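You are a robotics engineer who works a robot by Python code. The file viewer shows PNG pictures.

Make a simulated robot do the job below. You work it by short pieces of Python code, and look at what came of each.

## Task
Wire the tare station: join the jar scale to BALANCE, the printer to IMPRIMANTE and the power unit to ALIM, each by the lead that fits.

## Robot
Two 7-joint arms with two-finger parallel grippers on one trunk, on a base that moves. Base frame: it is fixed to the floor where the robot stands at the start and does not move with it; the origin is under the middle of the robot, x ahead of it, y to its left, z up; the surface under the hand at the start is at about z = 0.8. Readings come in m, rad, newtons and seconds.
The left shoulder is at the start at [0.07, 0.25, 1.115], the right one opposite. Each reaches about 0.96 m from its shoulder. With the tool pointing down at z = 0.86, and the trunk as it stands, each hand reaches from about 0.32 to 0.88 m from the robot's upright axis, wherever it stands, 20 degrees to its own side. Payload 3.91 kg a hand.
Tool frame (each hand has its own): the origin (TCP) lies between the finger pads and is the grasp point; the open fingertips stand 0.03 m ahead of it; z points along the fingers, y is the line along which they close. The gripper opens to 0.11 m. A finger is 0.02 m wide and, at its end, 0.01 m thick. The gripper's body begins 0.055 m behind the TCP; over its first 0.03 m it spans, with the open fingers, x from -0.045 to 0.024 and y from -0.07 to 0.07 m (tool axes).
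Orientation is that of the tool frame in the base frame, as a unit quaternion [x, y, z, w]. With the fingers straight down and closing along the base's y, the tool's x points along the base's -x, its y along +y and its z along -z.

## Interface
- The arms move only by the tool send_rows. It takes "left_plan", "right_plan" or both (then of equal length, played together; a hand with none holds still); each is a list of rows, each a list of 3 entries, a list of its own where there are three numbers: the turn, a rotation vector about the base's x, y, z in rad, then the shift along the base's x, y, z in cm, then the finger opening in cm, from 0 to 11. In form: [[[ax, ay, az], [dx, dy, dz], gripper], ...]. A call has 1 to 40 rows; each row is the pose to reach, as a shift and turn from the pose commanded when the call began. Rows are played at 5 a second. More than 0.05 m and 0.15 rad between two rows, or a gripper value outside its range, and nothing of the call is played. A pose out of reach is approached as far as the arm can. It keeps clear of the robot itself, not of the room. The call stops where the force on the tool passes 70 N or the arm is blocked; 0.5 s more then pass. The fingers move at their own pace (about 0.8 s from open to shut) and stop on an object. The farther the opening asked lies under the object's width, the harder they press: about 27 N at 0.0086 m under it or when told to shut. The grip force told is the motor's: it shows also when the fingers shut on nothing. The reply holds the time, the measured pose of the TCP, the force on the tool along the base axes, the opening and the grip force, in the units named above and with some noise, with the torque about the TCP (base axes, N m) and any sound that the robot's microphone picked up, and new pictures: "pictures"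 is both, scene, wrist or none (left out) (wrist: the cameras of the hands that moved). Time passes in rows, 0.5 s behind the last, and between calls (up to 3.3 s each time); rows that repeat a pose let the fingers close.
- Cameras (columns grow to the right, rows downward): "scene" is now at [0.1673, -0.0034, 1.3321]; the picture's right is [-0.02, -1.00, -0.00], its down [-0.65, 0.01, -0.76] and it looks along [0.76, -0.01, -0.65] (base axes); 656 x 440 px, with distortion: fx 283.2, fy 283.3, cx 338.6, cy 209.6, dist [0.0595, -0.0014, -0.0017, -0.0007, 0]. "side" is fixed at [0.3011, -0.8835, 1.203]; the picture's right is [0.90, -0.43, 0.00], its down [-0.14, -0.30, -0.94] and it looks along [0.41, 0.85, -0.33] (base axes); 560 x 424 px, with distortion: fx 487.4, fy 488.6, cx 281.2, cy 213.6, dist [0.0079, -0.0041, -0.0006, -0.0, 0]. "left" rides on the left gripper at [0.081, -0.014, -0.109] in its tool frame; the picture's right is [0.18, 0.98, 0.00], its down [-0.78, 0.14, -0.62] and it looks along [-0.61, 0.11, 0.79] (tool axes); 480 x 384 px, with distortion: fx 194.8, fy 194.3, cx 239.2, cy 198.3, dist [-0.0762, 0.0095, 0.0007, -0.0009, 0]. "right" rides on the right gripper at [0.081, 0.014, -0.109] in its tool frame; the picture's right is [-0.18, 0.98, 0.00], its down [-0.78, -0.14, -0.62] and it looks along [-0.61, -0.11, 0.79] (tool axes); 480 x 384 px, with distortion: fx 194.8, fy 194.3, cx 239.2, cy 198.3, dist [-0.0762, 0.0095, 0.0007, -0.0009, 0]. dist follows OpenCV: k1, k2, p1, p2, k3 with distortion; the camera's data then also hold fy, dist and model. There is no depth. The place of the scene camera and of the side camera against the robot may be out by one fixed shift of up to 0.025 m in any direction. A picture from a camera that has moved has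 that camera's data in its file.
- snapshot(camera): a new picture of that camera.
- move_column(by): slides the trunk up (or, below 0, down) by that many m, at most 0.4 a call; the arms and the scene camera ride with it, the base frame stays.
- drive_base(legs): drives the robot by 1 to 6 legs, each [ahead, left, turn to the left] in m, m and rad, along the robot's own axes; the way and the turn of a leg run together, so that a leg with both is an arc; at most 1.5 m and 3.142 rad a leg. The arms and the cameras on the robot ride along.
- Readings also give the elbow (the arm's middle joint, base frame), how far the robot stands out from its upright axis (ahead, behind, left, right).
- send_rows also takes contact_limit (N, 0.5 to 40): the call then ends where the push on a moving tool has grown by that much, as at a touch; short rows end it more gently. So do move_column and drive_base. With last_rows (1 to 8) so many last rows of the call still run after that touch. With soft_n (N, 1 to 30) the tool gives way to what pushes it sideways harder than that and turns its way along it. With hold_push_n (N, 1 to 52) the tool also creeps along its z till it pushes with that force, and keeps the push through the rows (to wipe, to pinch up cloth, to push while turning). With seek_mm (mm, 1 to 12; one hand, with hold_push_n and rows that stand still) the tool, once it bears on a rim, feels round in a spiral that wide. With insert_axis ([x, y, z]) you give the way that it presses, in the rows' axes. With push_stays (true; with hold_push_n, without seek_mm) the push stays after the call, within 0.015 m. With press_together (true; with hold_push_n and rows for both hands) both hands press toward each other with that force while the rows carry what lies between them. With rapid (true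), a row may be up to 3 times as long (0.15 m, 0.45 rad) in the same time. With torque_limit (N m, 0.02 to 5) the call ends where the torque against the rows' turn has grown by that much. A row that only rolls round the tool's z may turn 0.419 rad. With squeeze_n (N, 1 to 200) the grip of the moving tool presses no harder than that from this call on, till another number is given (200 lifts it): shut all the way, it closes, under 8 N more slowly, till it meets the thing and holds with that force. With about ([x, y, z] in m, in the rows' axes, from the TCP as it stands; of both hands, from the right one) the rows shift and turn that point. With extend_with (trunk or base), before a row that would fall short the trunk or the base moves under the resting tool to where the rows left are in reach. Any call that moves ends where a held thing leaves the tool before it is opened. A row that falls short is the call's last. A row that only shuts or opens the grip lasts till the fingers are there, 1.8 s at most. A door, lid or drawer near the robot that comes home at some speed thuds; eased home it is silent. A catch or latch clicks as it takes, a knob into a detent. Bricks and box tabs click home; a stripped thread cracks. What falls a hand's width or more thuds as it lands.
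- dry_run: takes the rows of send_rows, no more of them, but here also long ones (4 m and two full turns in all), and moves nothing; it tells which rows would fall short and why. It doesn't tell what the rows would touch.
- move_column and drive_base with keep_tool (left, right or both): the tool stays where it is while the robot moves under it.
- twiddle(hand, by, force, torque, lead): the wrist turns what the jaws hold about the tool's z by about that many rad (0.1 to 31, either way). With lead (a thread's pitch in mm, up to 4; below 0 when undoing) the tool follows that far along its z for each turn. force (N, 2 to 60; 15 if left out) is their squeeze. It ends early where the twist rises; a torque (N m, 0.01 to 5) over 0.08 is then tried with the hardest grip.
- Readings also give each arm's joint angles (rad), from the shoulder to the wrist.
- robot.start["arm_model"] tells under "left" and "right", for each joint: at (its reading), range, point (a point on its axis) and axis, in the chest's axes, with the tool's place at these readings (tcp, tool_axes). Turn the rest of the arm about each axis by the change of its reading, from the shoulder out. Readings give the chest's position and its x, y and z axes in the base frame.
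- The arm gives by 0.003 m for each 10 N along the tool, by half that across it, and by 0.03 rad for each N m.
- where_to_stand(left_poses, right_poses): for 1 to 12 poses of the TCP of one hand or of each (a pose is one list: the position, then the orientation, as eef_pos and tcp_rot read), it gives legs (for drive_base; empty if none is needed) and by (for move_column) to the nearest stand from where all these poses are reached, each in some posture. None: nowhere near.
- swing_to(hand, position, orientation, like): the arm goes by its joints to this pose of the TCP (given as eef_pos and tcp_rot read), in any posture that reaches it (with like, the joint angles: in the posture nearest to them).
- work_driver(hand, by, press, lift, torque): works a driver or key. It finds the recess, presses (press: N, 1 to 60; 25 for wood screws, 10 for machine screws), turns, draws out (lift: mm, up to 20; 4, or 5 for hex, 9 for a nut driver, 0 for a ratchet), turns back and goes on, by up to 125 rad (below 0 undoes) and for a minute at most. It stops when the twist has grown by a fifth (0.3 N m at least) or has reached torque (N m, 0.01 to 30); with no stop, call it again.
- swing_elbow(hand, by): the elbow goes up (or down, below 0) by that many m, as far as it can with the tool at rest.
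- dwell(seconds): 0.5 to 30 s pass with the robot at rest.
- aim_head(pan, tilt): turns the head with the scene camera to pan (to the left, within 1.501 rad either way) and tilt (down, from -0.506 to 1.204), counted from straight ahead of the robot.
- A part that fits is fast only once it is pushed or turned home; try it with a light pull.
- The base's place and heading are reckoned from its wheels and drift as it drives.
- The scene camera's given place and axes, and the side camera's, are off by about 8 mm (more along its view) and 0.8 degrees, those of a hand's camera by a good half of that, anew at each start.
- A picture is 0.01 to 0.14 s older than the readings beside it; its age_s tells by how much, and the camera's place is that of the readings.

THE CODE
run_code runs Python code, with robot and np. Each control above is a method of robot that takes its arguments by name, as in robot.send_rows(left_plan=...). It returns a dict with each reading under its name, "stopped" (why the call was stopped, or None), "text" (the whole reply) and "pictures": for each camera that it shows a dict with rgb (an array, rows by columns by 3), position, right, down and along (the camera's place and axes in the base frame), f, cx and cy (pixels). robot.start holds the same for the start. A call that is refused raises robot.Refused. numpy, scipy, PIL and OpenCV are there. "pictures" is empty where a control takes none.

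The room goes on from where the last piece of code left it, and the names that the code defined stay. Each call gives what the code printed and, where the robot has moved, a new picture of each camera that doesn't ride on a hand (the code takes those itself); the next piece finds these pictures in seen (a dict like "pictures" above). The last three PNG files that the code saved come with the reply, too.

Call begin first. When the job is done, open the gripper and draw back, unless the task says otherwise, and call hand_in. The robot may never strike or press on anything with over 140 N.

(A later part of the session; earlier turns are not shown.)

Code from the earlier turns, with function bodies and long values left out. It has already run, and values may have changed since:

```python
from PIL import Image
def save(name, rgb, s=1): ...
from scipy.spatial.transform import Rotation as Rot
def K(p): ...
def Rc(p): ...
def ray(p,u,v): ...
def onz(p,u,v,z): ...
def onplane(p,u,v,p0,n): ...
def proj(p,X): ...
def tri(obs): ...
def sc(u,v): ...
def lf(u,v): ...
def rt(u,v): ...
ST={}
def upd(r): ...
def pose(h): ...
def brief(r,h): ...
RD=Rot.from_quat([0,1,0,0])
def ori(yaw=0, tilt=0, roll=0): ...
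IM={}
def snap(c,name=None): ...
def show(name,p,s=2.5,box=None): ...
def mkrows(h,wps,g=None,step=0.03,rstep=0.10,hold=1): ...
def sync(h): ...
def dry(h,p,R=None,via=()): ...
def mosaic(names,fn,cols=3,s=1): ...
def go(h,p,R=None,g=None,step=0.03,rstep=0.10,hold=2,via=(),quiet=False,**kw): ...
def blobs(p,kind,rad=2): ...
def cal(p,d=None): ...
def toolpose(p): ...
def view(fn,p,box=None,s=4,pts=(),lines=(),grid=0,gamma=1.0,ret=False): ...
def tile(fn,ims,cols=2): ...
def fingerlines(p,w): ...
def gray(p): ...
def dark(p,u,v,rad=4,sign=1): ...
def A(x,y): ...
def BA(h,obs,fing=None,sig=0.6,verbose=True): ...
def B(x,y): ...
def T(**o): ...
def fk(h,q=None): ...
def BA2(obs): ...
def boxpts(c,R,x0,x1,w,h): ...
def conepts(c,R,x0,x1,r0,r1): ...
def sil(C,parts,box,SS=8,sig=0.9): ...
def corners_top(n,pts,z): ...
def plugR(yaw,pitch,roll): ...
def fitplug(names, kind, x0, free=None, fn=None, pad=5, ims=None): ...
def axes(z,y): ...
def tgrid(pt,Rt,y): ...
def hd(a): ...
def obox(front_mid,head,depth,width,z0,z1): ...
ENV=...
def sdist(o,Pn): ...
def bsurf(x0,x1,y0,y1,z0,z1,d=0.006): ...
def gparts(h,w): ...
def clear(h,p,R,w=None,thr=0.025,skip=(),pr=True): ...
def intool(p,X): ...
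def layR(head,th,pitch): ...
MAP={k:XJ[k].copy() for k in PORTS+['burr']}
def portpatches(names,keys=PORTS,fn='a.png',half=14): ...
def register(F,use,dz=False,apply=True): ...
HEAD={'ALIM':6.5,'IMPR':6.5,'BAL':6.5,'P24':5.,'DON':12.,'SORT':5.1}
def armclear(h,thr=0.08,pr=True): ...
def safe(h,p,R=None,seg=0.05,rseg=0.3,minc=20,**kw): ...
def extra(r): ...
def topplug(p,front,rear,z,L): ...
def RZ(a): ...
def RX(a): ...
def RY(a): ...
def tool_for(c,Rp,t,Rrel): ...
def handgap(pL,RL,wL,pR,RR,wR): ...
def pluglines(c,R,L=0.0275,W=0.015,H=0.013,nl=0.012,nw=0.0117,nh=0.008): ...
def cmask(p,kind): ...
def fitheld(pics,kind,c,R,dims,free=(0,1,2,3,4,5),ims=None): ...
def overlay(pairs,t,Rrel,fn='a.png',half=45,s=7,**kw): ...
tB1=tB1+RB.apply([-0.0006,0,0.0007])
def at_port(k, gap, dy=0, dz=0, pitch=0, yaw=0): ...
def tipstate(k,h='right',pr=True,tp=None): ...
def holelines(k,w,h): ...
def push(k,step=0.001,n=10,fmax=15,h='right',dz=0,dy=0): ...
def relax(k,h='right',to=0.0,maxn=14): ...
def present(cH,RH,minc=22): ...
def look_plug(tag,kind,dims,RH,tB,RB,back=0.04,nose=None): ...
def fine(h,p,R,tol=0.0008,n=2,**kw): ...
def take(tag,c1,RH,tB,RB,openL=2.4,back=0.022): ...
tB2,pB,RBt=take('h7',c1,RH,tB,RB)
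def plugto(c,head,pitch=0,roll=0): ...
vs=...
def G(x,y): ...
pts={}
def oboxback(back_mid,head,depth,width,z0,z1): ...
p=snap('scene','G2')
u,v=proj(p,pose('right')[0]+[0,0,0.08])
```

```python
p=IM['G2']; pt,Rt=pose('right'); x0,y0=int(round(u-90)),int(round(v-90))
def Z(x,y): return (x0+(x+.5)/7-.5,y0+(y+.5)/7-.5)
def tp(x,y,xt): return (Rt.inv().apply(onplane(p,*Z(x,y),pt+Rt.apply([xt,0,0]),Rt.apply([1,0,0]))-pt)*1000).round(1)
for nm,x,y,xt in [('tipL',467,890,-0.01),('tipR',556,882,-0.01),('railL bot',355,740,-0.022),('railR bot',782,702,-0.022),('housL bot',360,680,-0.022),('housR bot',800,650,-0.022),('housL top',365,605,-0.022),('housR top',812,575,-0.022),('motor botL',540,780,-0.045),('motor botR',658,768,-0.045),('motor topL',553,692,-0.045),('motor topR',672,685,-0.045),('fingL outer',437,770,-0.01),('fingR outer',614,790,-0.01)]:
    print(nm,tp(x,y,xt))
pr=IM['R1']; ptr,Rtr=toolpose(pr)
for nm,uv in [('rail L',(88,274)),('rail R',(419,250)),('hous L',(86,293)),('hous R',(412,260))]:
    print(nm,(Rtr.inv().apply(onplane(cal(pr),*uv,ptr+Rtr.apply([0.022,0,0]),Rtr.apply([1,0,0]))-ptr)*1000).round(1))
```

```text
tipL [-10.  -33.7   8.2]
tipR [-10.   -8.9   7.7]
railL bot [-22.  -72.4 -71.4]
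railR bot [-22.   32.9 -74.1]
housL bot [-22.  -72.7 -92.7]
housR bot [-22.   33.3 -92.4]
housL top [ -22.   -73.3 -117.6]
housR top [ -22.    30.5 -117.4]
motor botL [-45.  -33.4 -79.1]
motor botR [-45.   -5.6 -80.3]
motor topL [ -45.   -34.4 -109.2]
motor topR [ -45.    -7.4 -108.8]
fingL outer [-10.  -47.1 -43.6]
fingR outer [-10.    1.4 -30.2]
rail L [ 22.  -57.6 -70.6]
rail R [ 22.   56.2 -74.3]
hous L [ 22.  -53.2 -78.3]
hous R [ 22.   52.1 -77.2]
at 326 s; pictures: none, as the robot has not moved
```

```python
def gparts(h,w):
    cy=0.011 if h=='right' else -0.013
    return {'fing':np.vstack([bsurf(-.01,.01,w/2,w/2+.01,0.0,.03),bsurf(-.01,.01,-w/2-.01,-w/2,0.0,.03),bsurf(-.011,.011,w/2,w/2+.016,-.055,0.005),bsurf(-.011,.011,-w/2-.016,-w/2,-.055,0.005)]),
    'rail':bsurf(-.024,.024,-.058,.058,-.073,-.054,0.003),'hous':bsurf(-.024,.024,-.057,.057,-.102,-.073,0.004),'motor':bsurf(-.045,-.02,-.017,.017,-.093,-.057,0.003),
    'flange':bsurf(-.03,.03,-.03,.03,-.16,-.10),'cam':np.vstack([bsurf(.03,.08,cy-.008,cy+.008,-.128,-.114),bsurf(.066,.103,cy-.018,cy+.018,-.137,-.098)])}
def grip_rel(lean,tilt,front,D,depth=0.005,L=0.028):
    # tool orientation in the plug frame; pad centre D behind the body's front face; tips 'depth' past the plug axis
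    Rtool=RX(lean)*RY(-tilt)*RD*(RZ(180) if front else Rot.identity())
    q=np.array([L/2-D,0,0]); ptool=q-Rtool.apply([0,0,0.03-depth])
    return Rtool.inv().apply(-ptool),Rtool.inv()
res=[]
GP={w:gparts('right',w) for w in(0.018,0.026)}
def minclear(p,R,w,envs=('printer','grinder','gplate','gbase','knob','funnel','table','burr')):
    out=[]
    for k,v in GP[w].items():
        Pn=R.apply(v)+p
        for e in envs: out.append((round(sdist(ENV[e],Pn).min()*1000,1),k,e))
    for e in envs: out.append((round((sdist(ENV[e],np.array([p+R.apply([0,0,-0.19])]))[0]-0.055)*1000,1),'wrist',e))
    return sorted(out)
for front in(1,0):
  for lean in(32,38,44,50,56,62):
    best=None
    for tilt in(0,5,10,15,20,25):
      for D in(0.018,0.021,0.024):
        t,Rr=grip_rel(lean,tilt,front,D); HELD=dict(t=t,R=Rr,L=0.028,nl=0.009)
        a=minclear(*at_port('DON',0.003),0.018); b=minclear(*at_port('DON',-0.009),0.018)
        m=min(a[0][0],b[0][0])
        if best is None or m>best[0]: best=(m,tilt,D,a[:2],b[:2])
    print(front,lean,best)
```

```text
1 32 (np.float64(-4.0), 0, 0.021, [(np.float64(-3.9), 'motor', 'grinder'), (np.float64(1.5), 'rail', 'grinder')], [(np.float64(-4.0), 'motor', 'grinder'), (np.float64(-3.0), 'hous', 'printer')])
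1 38 (np.float64(-0.3), 0, 0.024, [(np.float64(-0.3), 'rail', 'grinder'), (np.float64(3.5), 'motor', 'grinder')], [(np.float64(0.0), 'hous', 'printer'), (np.float64(0.0), 'rail', 'printer')])
1 44 (np.float64(0.0), 0, 0.024, [(np.float64(0.5), 'rail', 'grinder'), (np.float64(9.6), 'fing', 'grinder')], [(np.float64(0.0), 'hous', 'printer'), (np.float64(0.0), 'rail', 'printer')])
1 50 (np.float64(0.2), 5, 0.018, [(np.float64(0.2), 'rail', 'grinder'), (np.float64(11.7), 'hous', 'grinder')], [(np.float64(1.0), 'rail', 'printer'), (np.float64(2.6), 'hous', 'printer')])
1 56 (np.float64(1.0), 5, 0.018, [(np.float64(1.0), 'rail', 'grinder'), (np.float64(13.0), 'rail', 'printer')], [(np.float64(1.0), 'rail', 'printer'), (np.float64(2.8), 'hous', 'printer')])
1 62 (np.float64(7.0), 5, 0.024, [(np.float64(7.2), 'rail', 'grinder'), (np.float64(9.7), 'fing', 'grinder')], [(np.float64(7.0), 'rail', 'printer'), (np.float64(9.9), 'rail', 'grinder')])
0 32 (np.float64(-10.9), 10, 0.021, [(np.float64(-10.9), 'rail', 'grinder'), (np.float64(-0.7), 'hous', 'grinder')], [(np.float64(-9.1), 'motor', 'printer'), (np.float64(-0.9), 'rail', 'grinder')])
0 38 (np.float64(-10.1), 10, 0.021, [(np.float64(-10.1), 'rail', 'grinder'), (np.float64(1.5), 'hous', 'grinder')], [(np.float64(-9.1), 'motor', 'printer'), (np.float64(-0.0), 'rail', 'grinder')])
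0 44 (np.float64(-9.6), 10, 0.021, [(np.float64(-9.6), 'rail', 'grinder'), (np.float64(2.9), 'motor', 'printer')], [(np.float64(-9.1), 'motor', 'printer'), (np.float64(1.0), 'rail', 'grinder')])
0 50 (np.float64(-5.6), 10, 0.024, [(np.float64(-5.6), 'rail', 'grinder'), (np.float64(3.4), 'fing', 'grinder')], [(np.float64(-4.1), 'motor', 'printer'), (np.float64(-0.9), 'rail', 'grinder')])
0 56 (np.float64(-0.4), 5, 0.024, [(np.float64(-0.4), 'rail', 'grinder'), (np.float64(0.5), 'motor', 'printer')], [(np.float64(-0.3), 'motor', 'printer'), (np.float64(6.9), 'rail', 'grinder')])
0 62 (np.float64(5.5), 5, 0.024, [(np.float64(6.5), 'motor', 'printer'), (np.float64(7.2), 'rail', 'grinder')], [(np.float64(5.5), 'motor', 'printer'), (np.float64(7.0), 'rail', 'printer')])
at 326 s; pictures: none, as the robot has not moved
```

```python
go('right',[0.60,-0.08,1.14],ori(-90,0),quiet=True)
go('right',[0.58,-0.14,1.14],ori(0,0),g=2.8)
go('left',[0.60,0.18,1.10],ori(-60,0),g=2.0)
r=upd(robot.drive_base(legs=[[0.02,-0.40,0.0]])); extra(r); sync('left'); sync('right'); print(ST['robot x, y, heading'],pose('left')[0],pose('right')[0],ST['right_elbow'],ST['left_elbow'])
```

```text
right pos [ 0.5795 -0.1418  1.1421] err mm [-0.5 -1.8  2.1] deg [ 0.2 -0.5  0.2] F [0.1, 0.5, 0.0] T [-0.01, 0.02, -0.02] w 0.0278 gf 0.0 el [0.4112, -0.4721, 1.3642] q [ 1.73  1.05 -1.75  2.22 -1.55  1.48 -1.97]
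left pos [0.6025 0.1819 1.0994] err mm [ 2.5  1.9 -0.6] deg [ 0.2  0.3 -0.1] F [0.1, 0.0, 0.3] T [-0.01, 0.02, 0.03] w 0.0206 gf 0.1 el [0.5462, 0.5398, 1.3696] q [ 1.69  0.5  -1.81  2.01  1.59 -1.36  0.43]
[0.1437, -0.2911, 0.019] [ 0.6237 -0.2146  1.0989] [ 0.6036 -0.5378  1.1426] [0.4374, -0.8724, 1.3638] [0.5665, 0.1413, 1.3668]
at 340 s; pictures: scene, side
```

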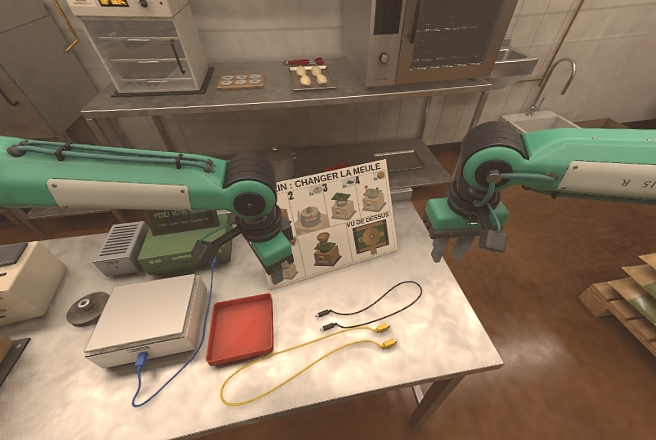

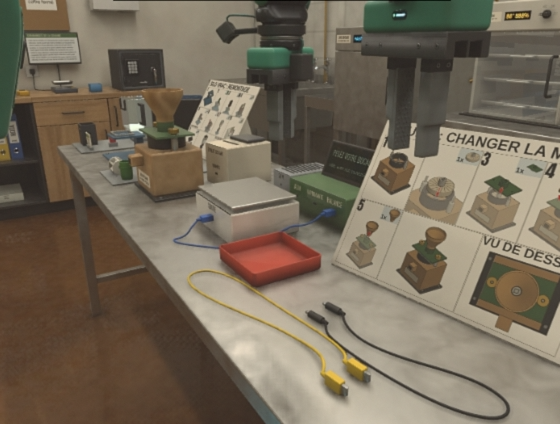

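```python
go('right',[0.56,-0.74,1.14],ori(0,0)); 
c=np.array([0.6138,-0.4535,0.815]); hg=-76.5
Rg=ori(hg,0); pg=np.array([c[0],c[1],0.833])+0.0255*hd(hg); clear('left',pg,Rg,0.02)
dry('left',pg,Rg)
safe('left',pg+[0,0,0.15],Rg,seg=0.15); 
safe('left',pg+[0,0,0.03],Rg,seg=0.06)
p=snap('left','t17'); view('a.png',p,(150,60,330,200),6,grid=20,lines=fingerlines(p,0.02))
```

```text
right pos [ 0.5605 -0.742   1.1381] err mm [ 0.5 -2.  -1.9] deg [0.1 0.1 0. ] F [0.0, -0.7, 0.6] T [0.0, -0.04, 0.02] w 0.0278 gf 0.0 el [0.2462, -0.9402, 1.3314] q [ 1.72  1.57 -1.72  2.18 -1.57  1.57 -2.52]
clear [(3, 'fing', 'table')]
every row is in reach
left pos [ 0.6185 -0.4812  0.9824] err mm [-1.3 -2.9 -0.6] deg [ 0.2  0.1 -0.1] F [0.3, 0.1, 0.2] T [0.0, -0.01, -0.01] w 0.0206 gf 0.1 el [0.5982, -0.1233, 1.2781] q [ 1.46 -0.18 -1.86  1.4   1.51 -1.29  0.25]
arm left []
left pos [ 0.6205 -0.4812  0.8649] err mm [ 0.7 -2.9  1.9] deg [ 0.2  0.1 -0. ] F [0.0, -0.7, 0.4] T [-0.02, 0.01, 0.0] w 0.0206 gf 0.0 el [0.5786, -0.1429, 1.2093] q [ 1.27 -0.23 -1.98  1.21  1.4  -1.16  0.18]
arm left []
at 349 s; pictures: scene, side, a.png
```

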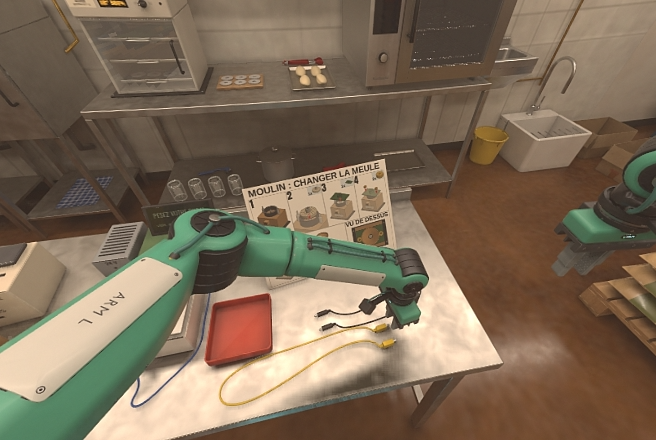

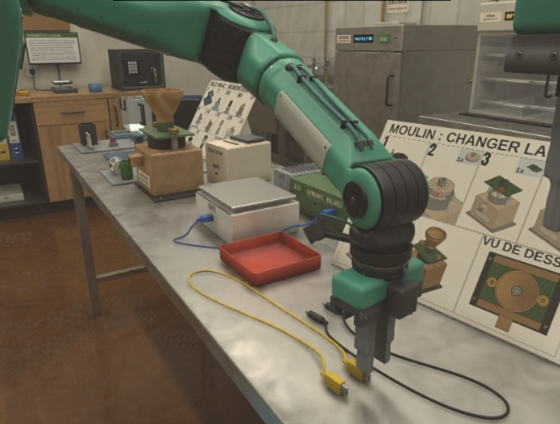

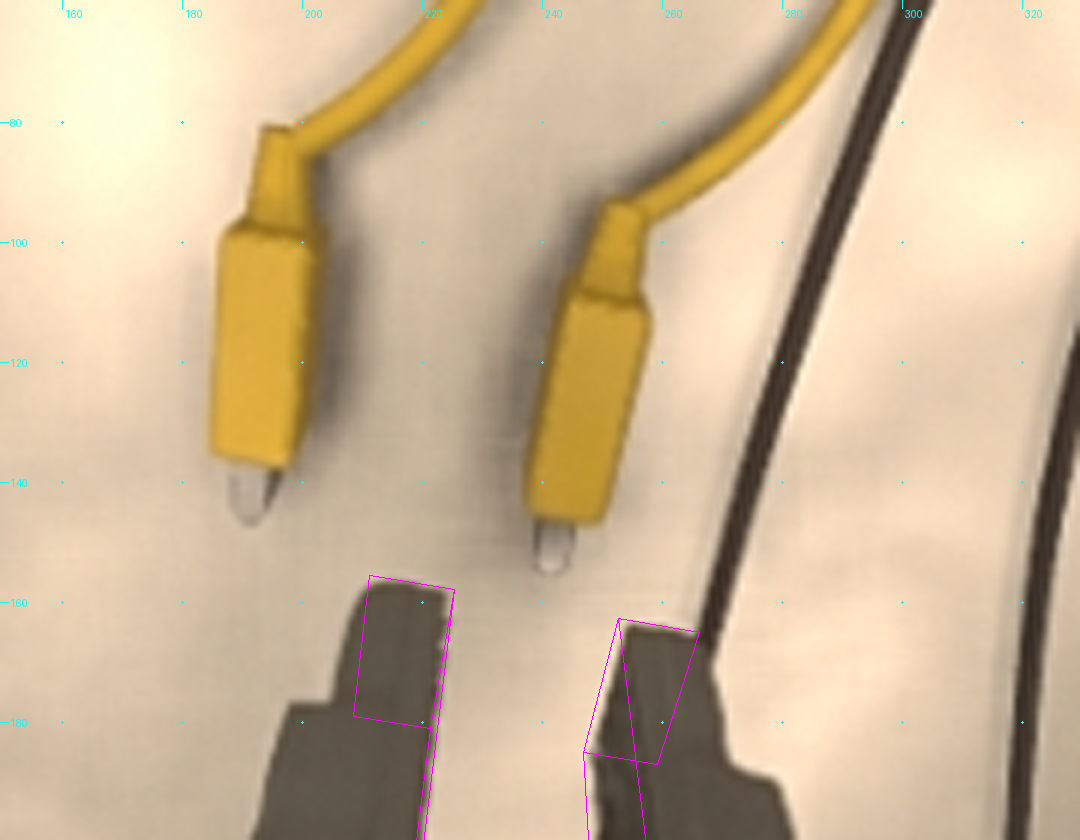

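```python
p=IM['t17']; c,hg=topplug(p,(243.3,146),(251,110),0.816,0.028); f=onz(cal(p),243.3,146,0.816)
Rg=ori(hg,0); pg=f-[0,0,0.008]-Rg.apply([0.0112,0,0.0255])
print('nose tip',(Rg.inv().apply(onz(cal(p),241.5,155.3,0.8135)-f)*1000).round(1))
for uv in [(272,147),(268,165)]: print((Rg.inv().apply(onz(cal(p),*uv,0.802)-pg)*1000).round(1))
go('left',pg+[0,0,0.015],Rg,g=1.5,hold=1,quiet=True)
fine('left',pg+[0,0,0.012],Rg)
p=snap('left','t18')
fine('left',pg,Rg,step=0.004,n=1)
p2=snap('left','t19')
tile('a.png',[view(None,q,(190,90,290,200),6,grid=10,ret=True) for q in(p,p2)])
```

```text
len 0.02750630856336115
centre [ 0.6164 -0.4548  0.816 ] head -76.2186752161149
nose tip [-9.2  0.4  2.5]
[ 9.2 25.9 31.5]
[-8.4 27.3 31.5]
left fine err [-1.1 -1.2 -0.2] [-0.1 -0.3  0. ] F [-0.2, -0.3, -0.1]
left fine err [-0.1 -0.2 -0.7] [-0.1 -0.3  0. ] F [-0.2, -0.2, -0.1]
at 353 s; pictures: scene, side, a.png
```

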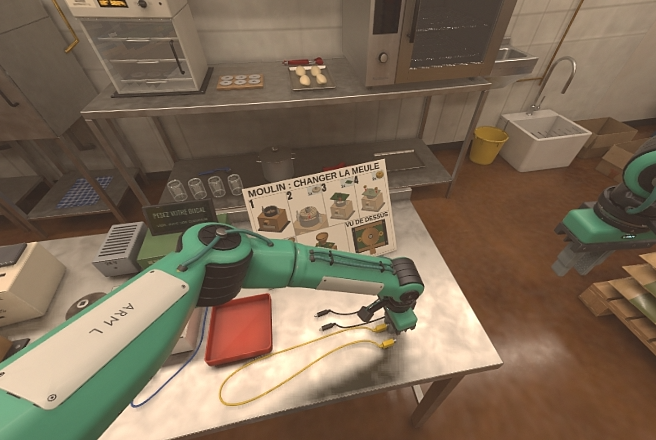

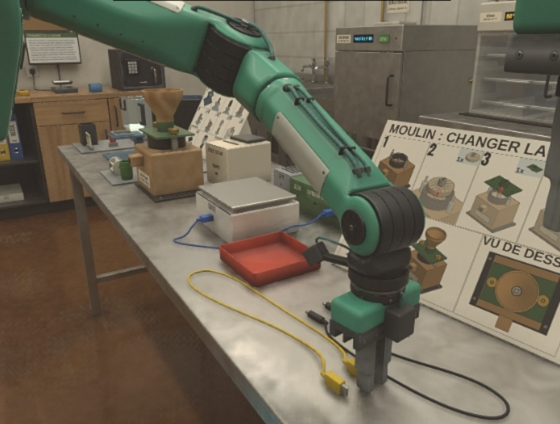

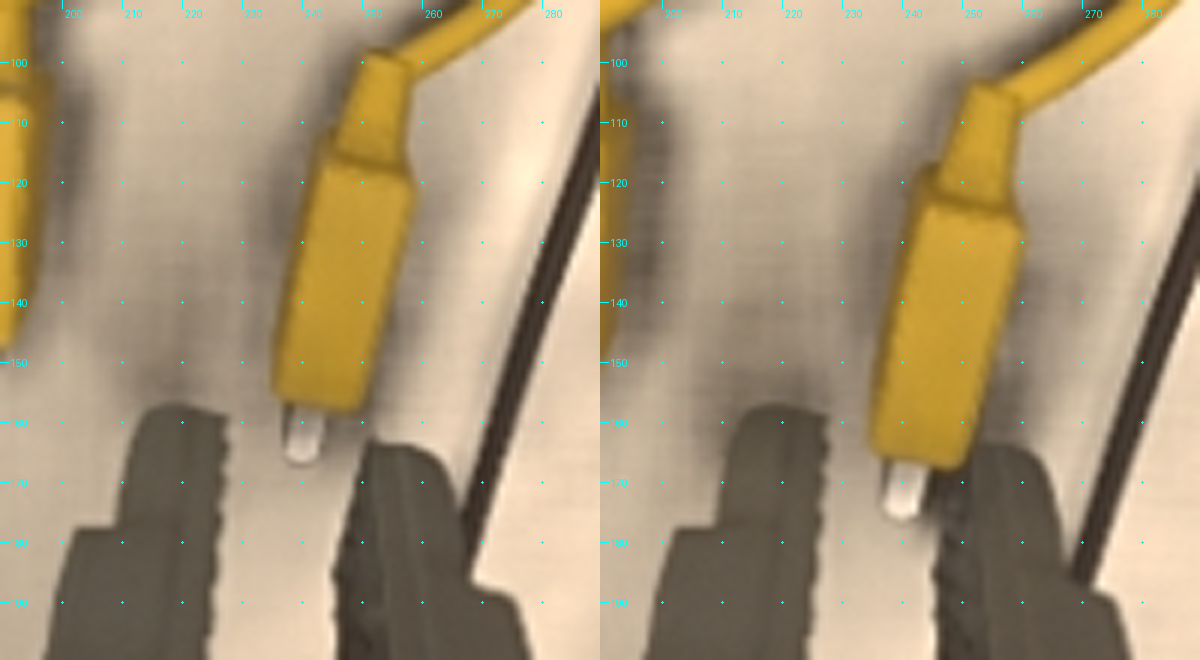

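```python
print(T(t17=(243.3,146),t18=(242.3,157.3),t19=(242,166.7)))
p=IM['t19']; f=onz(cal(p),242,166.7,0.816); print((intool(p,f-[0,0,0.008])*1000).round(1))
pg=f-[0,0,0.008]-Rg.apply([0.0112,0,0.0255])
fine('left',pg,Rg,n=1)
r=go('left',pg,Rg,g=0.0,hold=2,squeeze_n=200)
p=snap('left','t20')
go('left',pg+[-0.005,0.01,0.06],Rg,step=0.015,hold=1)
p2=snap('left','t21')
tile('a.png',[view(None,q,(190,90,290,200),6,grid=10,ret=True) for q in(p,p2)])
pt,Rt=toolpose(IM['t20']); cP=f-0.014*hd(hg)-[0,0,0.008]; RP=RZ(hg)*RX(90)
tA=Rt.inv().apply(cP-pt); print(tA*1000); tA[1]=0; RA=Rt.inv()*RP
```

```text
(array([ 0.6189, -0.4657,  0.8228]), [0.6, 0.8, 0.6])
[12.1  1.5 25.5]
left fine err [ 0.5 -1.5 -1. ] [-0.1 -0.3  0. ] F [0.2, -1.0, 0.8]
left pos [ 0.624  -0.4806  0.8323] err mm [ 0.6 -1.3 -1.2] deg [0. 0. 0.] F [0.1, -0.2, -0.7] T [0.03, 0.01, 0.0] w 0.0034 gf 27.0 el [0.571, -0.1461, 1.1881] q [ 1.21 -0.24 -2.    1.13  1.37 -1.12  0.15]
left pos [ 0.6182 -0.4709  0.8921] err mm [-0.2 -1.6 -1.4] deg [0.  0.  0.2] F [-0.3, -0.6, -0.5] T [0.0, 0.01, 0.03] w 0.0034 gf 26.9 el [0.5893, -0.1235, 1.2264] q [ 1.31 -0.18 -1.95  1.31  1.4  -1.19  0.23]
[26.5638 -0.2236 24.3499]
at 357 s; pictures: scene, side, a.png
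```

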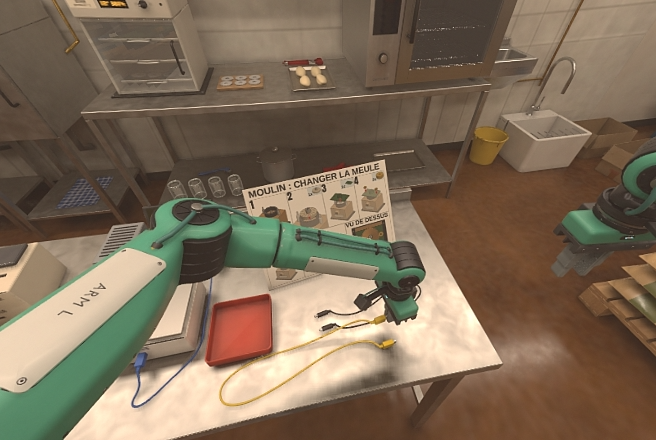

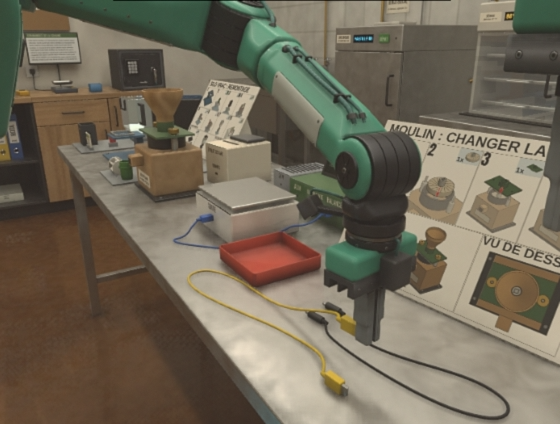

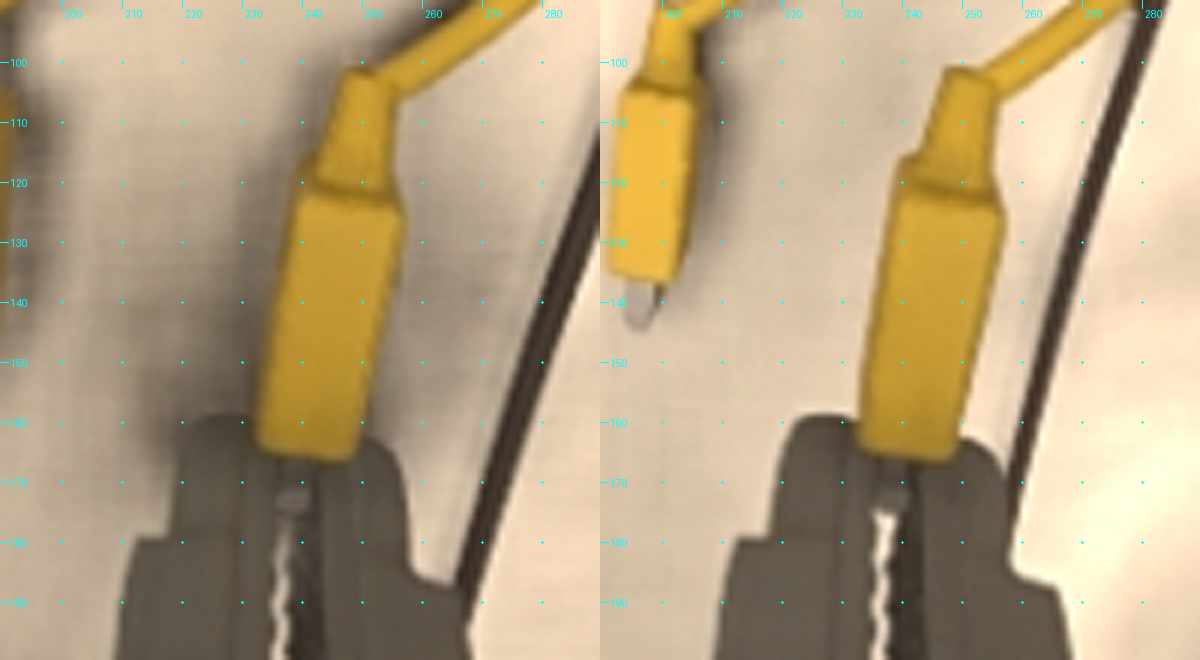

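```python
YD=(0.028,0.0158,0.0097)
safe('left',[0.61,-0.36,0.98],ori(-30,0,-15),seg=0.08)
cH=np.array([0.60,-0.29,0.97]); RH=RX(42)
pA,RAt=present(cH,RH)
RB=ori(0,15).inv(); tB=np.array([0.0,0,0.0225])+RB.apply([0.005,0,0])
c1,R1_,ims=look_plug('h8','y',YD,RH,tB,RB)
tile('a.png',[i.resize((600,600),Image.LANCZOS) for i in ims])
```

```text
left pos [ 0.6106 -0.361   0.98  ] err mm [ 0.6 -1.   0. ] deg [ 0.3  0.2 -0.3] F [-0.5, -0.6, -1.0] T [-0.04, -0.06, -0.03] w 0.0034 gf 27.2 el [0.5946, 0.0396, 1.2556] q [ 1.39  0.24 -1.79  1.73  1.5  -1.13  0.94]
arm left []
clear []
left pos [ 0.6253 -0.2714  0.9845] err mm [-1.2  0.4 -1.7] deg [ 0.3  0.2 -0.2] F [0.7, -0.4, -1.3] T [0.04, 0.03, 0.04] w 0.0034 gf 26.6 el [0.4945, 0.2067, 1.1913] q [ 1.13  0.71 -1.62  1.92  1.55 -0.61  1.01]
arm left []
hands [(9, 'fing', 'fing'), (30, 'rail', 'rail')]
clear []
every row is in reach
right pos [ 0.562  -0.3778  1.0619] err mm [ 2.7 -2.8 -1.5] deg [ 0.4 -0.1  0.1] F [-0.1, 0.6, 0.4] T [0.0, 0.03, -0.01] w 0.0278 gf 0.0 el [0.4492, -0.8609, 1.2703] q [ 1.3   0.99 -1.77  2.39 -2.3   0.66 -1.4 ]
arm right []
right pos [ 0.5783 -0.3317  1.0123] err mm [ 0.9 -1.9 -0.8] deg [ 0.4 -0.1  0.1] F [0.0, 0.1, -0.5] T [0.0, -0.02, 0.0] w 0.0278 gf 0.1 el [0.487, -0.817, 1.2234] q [ 1.18  0.82 -1.74  2.25 -2.44  0.68 -1.33]
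arm right []
c [ 0.6001 -0.2875  0.9717] ypr [ 2.8 -2.  41. ] LWH [28.  15.8  9.7] rms 0.133
d in plug frame [-0.8987  2.0845  0.2936] [-1.1303  0.2289  3.6164]
at 370 s; pictures: scene, side, a.png
```

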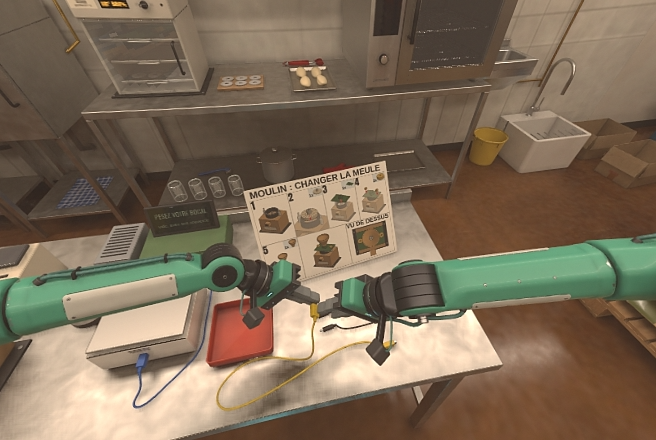

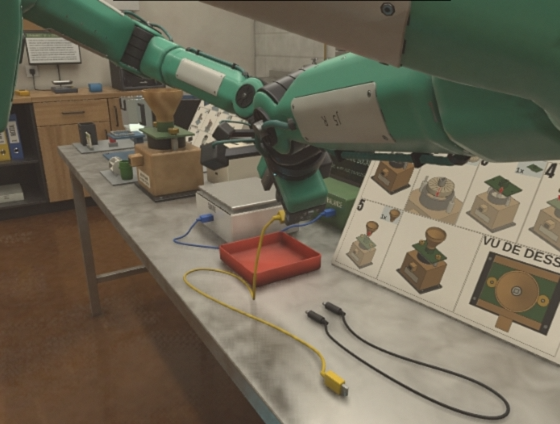

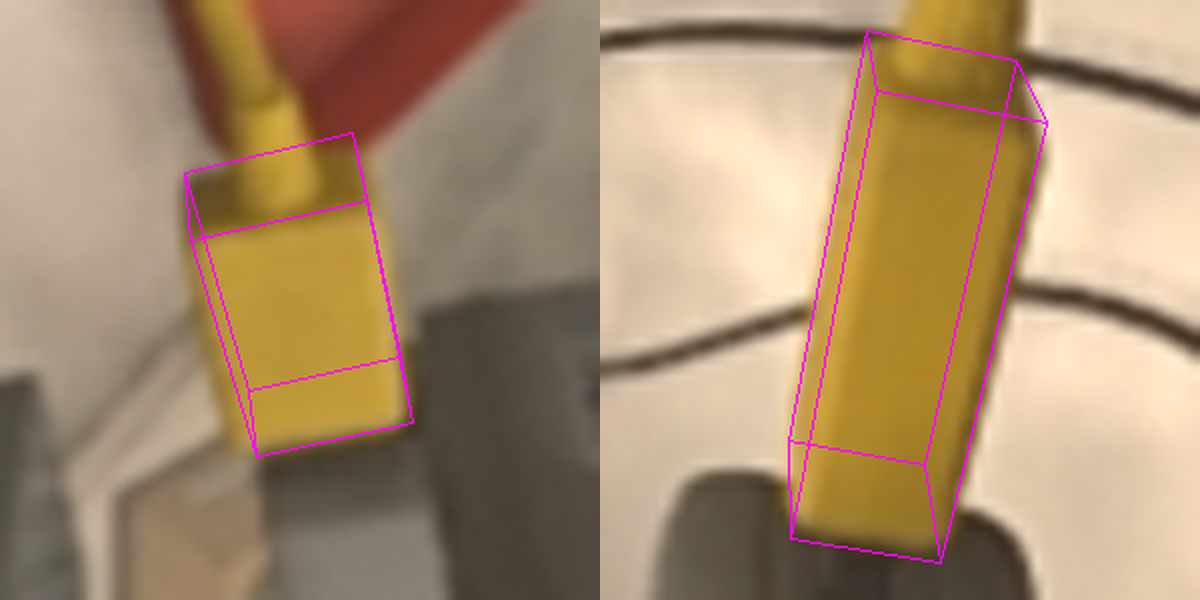

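```python
tB3,pB,RBt=take('h9',c1,RH,tB,RB,openL=2.0)
YK=dict(L=0.028,W=0.0175,H=0.0097,nl=0.009,nw=0.012,nh=0.0045)
overlay([('h9b','h9b'),('h9bL','h9b')],tB3,RB,**YK)
tile('b.png',[view(None,IM['h9b'],(200,130,290,220),7,ret=True,grid=10),view(None,IM['h9bL'],(200,80,290,170),7,ret=True,grid=10)])
```

```text
right fine err [-0.1 -0.3 -0.4] [-0.2  0.  -0. ] F [-0.1, -0.7, -0.5]
right pos [ 0.5895 -0.3032  0.9882] err mm [ 0.2 -1.1  0.3] deg [-0.2  0.  -0. ] F [0.6, 0.2, 0.9] T [0.02, 0.0, 0.04] w 0.0278 gf 0.1 el [0.5071, -0.7862, 1.2029] q [ 1.14  0.72 -1.74  2.16 -2.48  0.69 -1.3 ]
right pos [ 0.589  -0.3021  0.9866] err mm [-0.3 -0.  -1.3] deg [-0.1  0.1 -0. ] F [-0.4, -2.1, 0.4] T [-0.07, 0.05, -0.04] w 0.017 gf 26.8 el [0.5071, -0.7862, 1.2029] q [ 1.14  0.72 -1.74  2.16 -2.48  0.69 -1.3 ]
left F [0.8, 1.6, 0.1] 0.0034
left pos [ 0.6263 -0.2704  0.9848] err mm [-0.2  1.4 -1.4] deg [ 0.2 -0.1 -0.1] F [-0.1, 0.4, 0.0] T [0.02, 0.0, 0.0] w 0.0203 gf 0.0 el [0.4941, 0.2075, 1.1949] q [ 1.12  0.71 -1.62  1.92  1.53 -0.6   1.01]
arm left []
right pos [ 0.5676 -0.302   0.9885] err mm [0.3 0.1 0.6] deg [-0.   0.2  0. ] F [-0.5, 0.5, 0.3] T [0.0, 0.01, 0.04] w 0.017 gf 27.2 el [0.5005, -0.7881, 1.1906] q [ 1.1   0.73 -1.73  2.22 -2.54  0.73 -1.26]
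plug in B [-2.3381  0.597  26.3681]
at 378 s; pictures: scene, side, a.png, b.png
```

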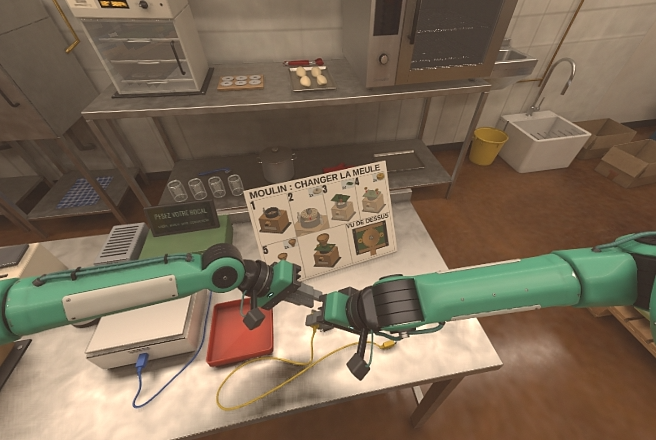

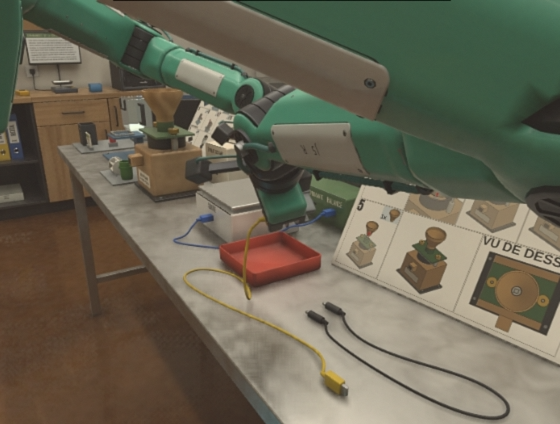

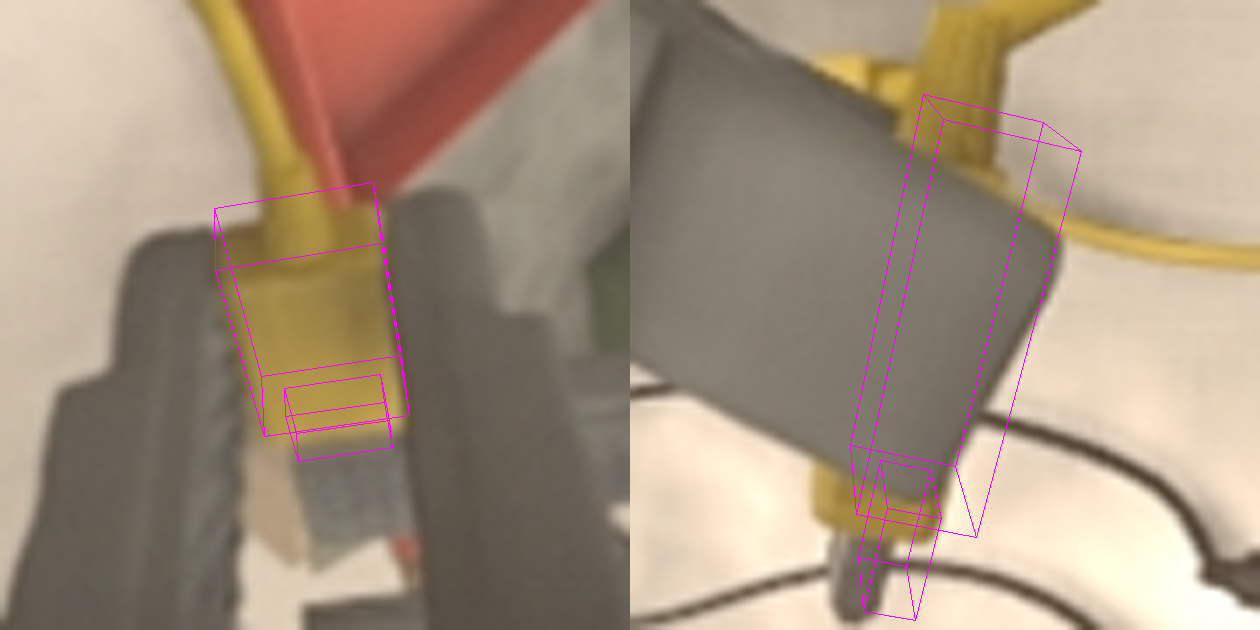

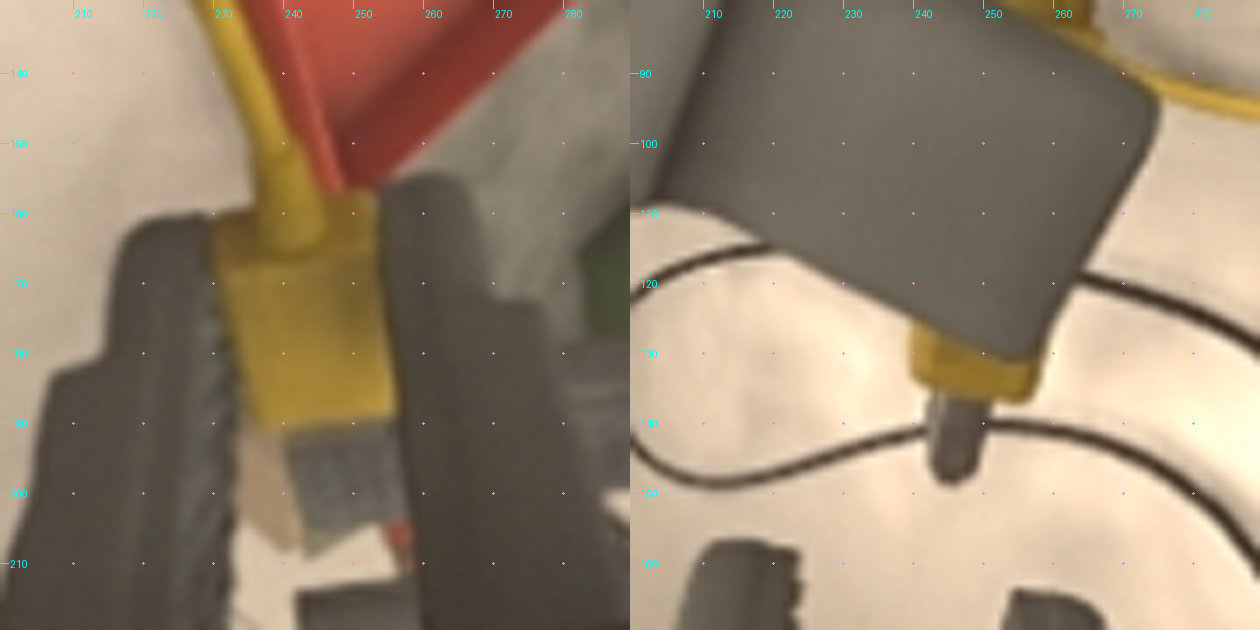

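```python
def overlay2(items,fn='a.png',half=45,s=7):
    ims=[]
    for n,nb,t,Rrel,w,kw in items:
        pt,Rt=toolpose(IM[nb]); c=pt+Rt.apply(t); R=Rt*Rrel; u,v=proj(cal(IM[n]),c)
        fl=[[pt+Rt.apply([x,w/2+0.0095,z]) for x,z in((0.01,0.0),(0.01,0.03),(-0.01,0.03),(-0.01,0.0))]]
        ims.append(view(None,IM[n],(u-half,v-half,u+half,v+half),s,ret=True,lines=pluglines(c,R,**kw)+fl,gamma=0.8,grid=10))
    tile(fn,ims)
go('right',pB+[-0.03,-0.012,0.0],RX(-18)*RBt,step=0.008,hold=4); snap('right','h9c'); snap('left','h9cL')
overlay2([('h4L','h4',tB1,RB,0.015,{}),('h7bL','h7b',tB2+RB.apply([-0.0006,0,0.0007]),RB,0.015,{}),('h9bL','h9b',tB3,RB,0.017,YK),('h9cL','h9c',tB3,RB,0.017,YK)])
```

```text
right pos [ 0.559  -0.3147  0.988 ] err mm [-0.3 -0.6  0.1] deg [-0.2  0.1  0. ] F [0.6, 0.2, 0.1] T [-0.03, 0.03, 0.01] w 0.017 gf 27.1 el [0.5373, -0.7509, 1.2201] q [ 1.23  0.62 -1.8   2.24 -2.42  1.08 -1.26]
at 379 s; pictures: scene, side, a.png
```

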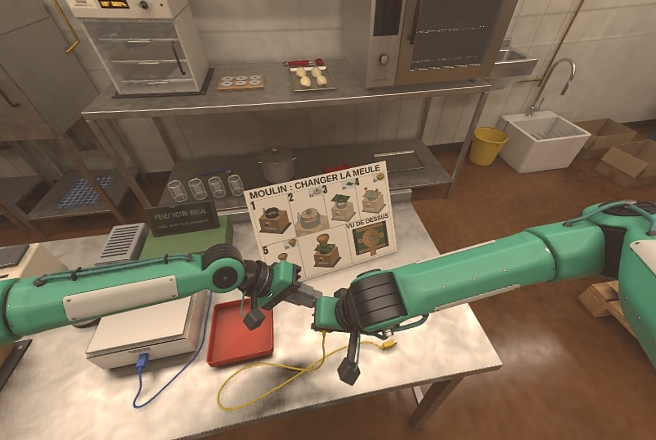

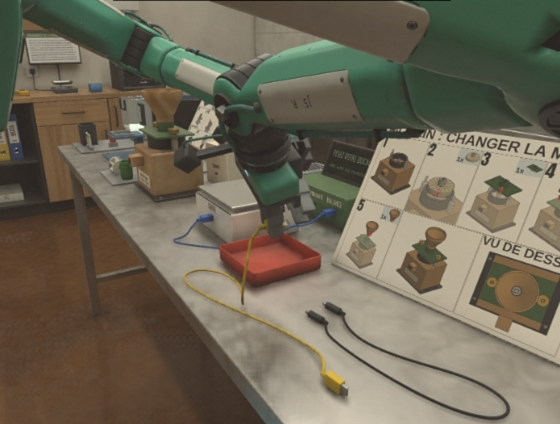

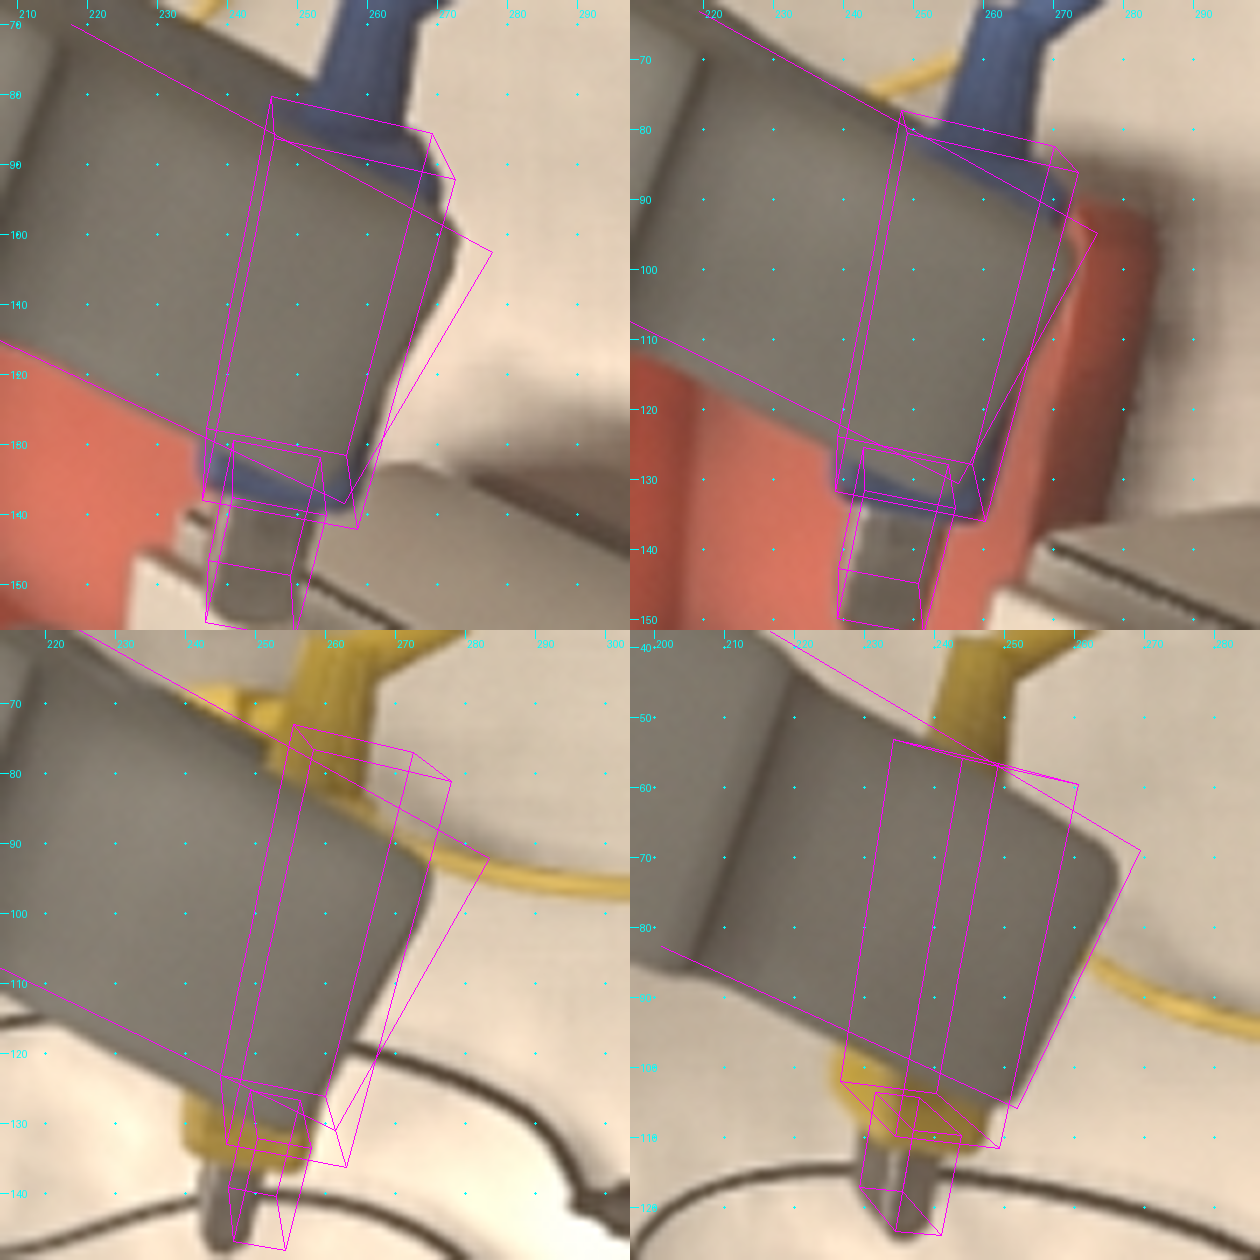

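```python
HELD=dict(t=tB3+RB.apply([0.0,0,0.0012]),R=RB,L=0.028,nl=0.009)
safe('left',[0.60,-0.10,1.18],ori(0,0,-15),seg=0.1)
safe('left',[0.50,-0.08,1.20],ori(-20,0,0),seg=0.1)
go('right',*plugto([0.62,-0.33,1.06],0),step=0.02,rstep=0.07); armclear('right')
r=upd(robot.drive_base(legs=[[-0.02,0.20,0.0]])); extra(r); sync('left'); sync('right'); print(ST['robot x, y, heading'],pose('left')[0],pose('right')[0],ST['right_width'])
```

```text
left pos [ 0.6003 -0.0976  1.1805] err mm [0.3 2.4 0.5] deg [-0.2  0.1 -0. ] F [-0.2, -0.3, 1.2] T [0.02, -0.05, 0.02] w 0.0203 gf 0.0 el [0.4398, 0.2861, 1.3538] q [ 1.65  1.   -1.57  2.2   1.74 -1.35  1.18]
arm left []
left pos [ 0.4994 -0.0792  1.2009] err mm [-0.6  0.8  0.9] deg [-0.1  0.2  0.1] F [-0.5, 0.4, -0.9] T [0.01, -0.06, -0.01] w 0.0203 gf 0.0 el [0.4391, 0.2864, 1.3855] q [ 1.78  0.99 -1.59  2.47  1.76 -1.58  1.12]
arm left []
right pos [ 0.6118 -0.3322  1.0829] err mm [ 0.9 -2.2 -0.8] deg [ 0.1 -0.2  0.2] F [-0.4, 0.4, -0.5] T [0.01, 0.01, -0.02] w 0.0168 gf 27.0 el [0.5864, -0.6997, 1.3252] q [ 1.54  0.47 -1.74  2.15 -1.96  1.47 -1.41]
arm right []
[0.124, -0.0924, 0.015] [0.4774 0.123  1.2001] [ 0.5886 -0.1277  1.082 ] 0.0168
at 390 s; pictures: scene, side
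```

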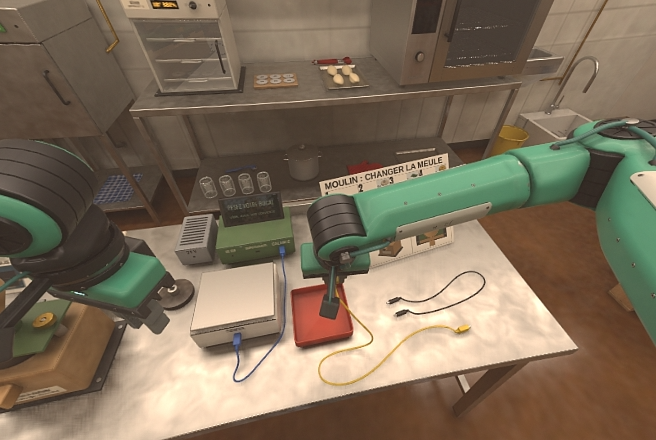

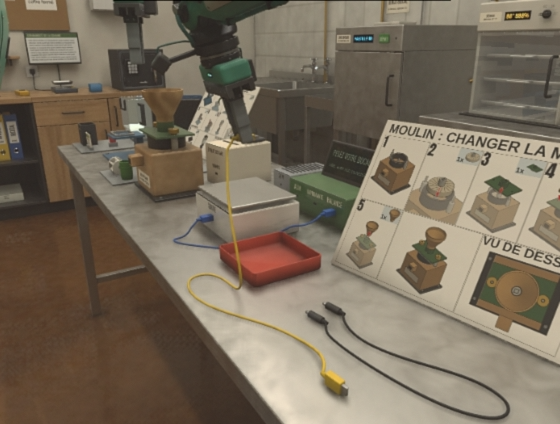

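```python
r=upd(robot.drive_base(legs=[[0.0,0.17,0.0]])); extra(r); sync('left'); sync('right'); print(ST['robot x, y, heading'],pose('left')[0],pose('right')[0],ST['right_width'],ST['right_wrist_force'])
go('right',*plugto([0.78,0.02,0.97],6),step=0.015,hold=4); armclear('right'); snap('right','Rf0')
go('right',*plugto([0.80,0.135,0.93],6),step=0.012,hold=4); armclear('right'); snap('right','Rf1')
F=portpatches(['Rf0','Rf1'],['IMPR','ALIM','P24'],half=16)
view('b.png',IM['Rf1'],(60,40,420,240),4,grid=20,gamma=0.7)
```

```text
[0.1194, 0.0797, 0.018] [0.4745 0.2905 1.2007] [0.5862 0.0405 1.0835] 0.0168 [-0.6, -0.4, 0.2]
right pos [0.7713 0.0178 0.9932] err mm [ 0.3 -1.3 -0.5] deg [ 0.2 -0.1  0. ] F [0.6, 0.1, -0.2] T [-0.01, 0.03, 0.02] w 0.0168 gf 26.9 el [0.5671, -0.3114, 1.2826] q [ 1.43  0.42 -1.78  1.56 -1.96  1.18 -1.98]
arm right []
right pos [0.7916 0.1326 0.9506] err mm [ 0.6 -1.5 -3.1] deg [ 0.2 -0.1  0. ] F [0.4, 0.3, -0.5] T [0.02, 0.0, 0.04] w 0.0168 gf 27.2 el [0.5871, -0.1895, 1.2445] q [ 1.35  0.12 -1.78  1.23 -1.96  1.16 -1.98]
arm right []
at 399 s; pictures: scene, side, a.png, b.png
```

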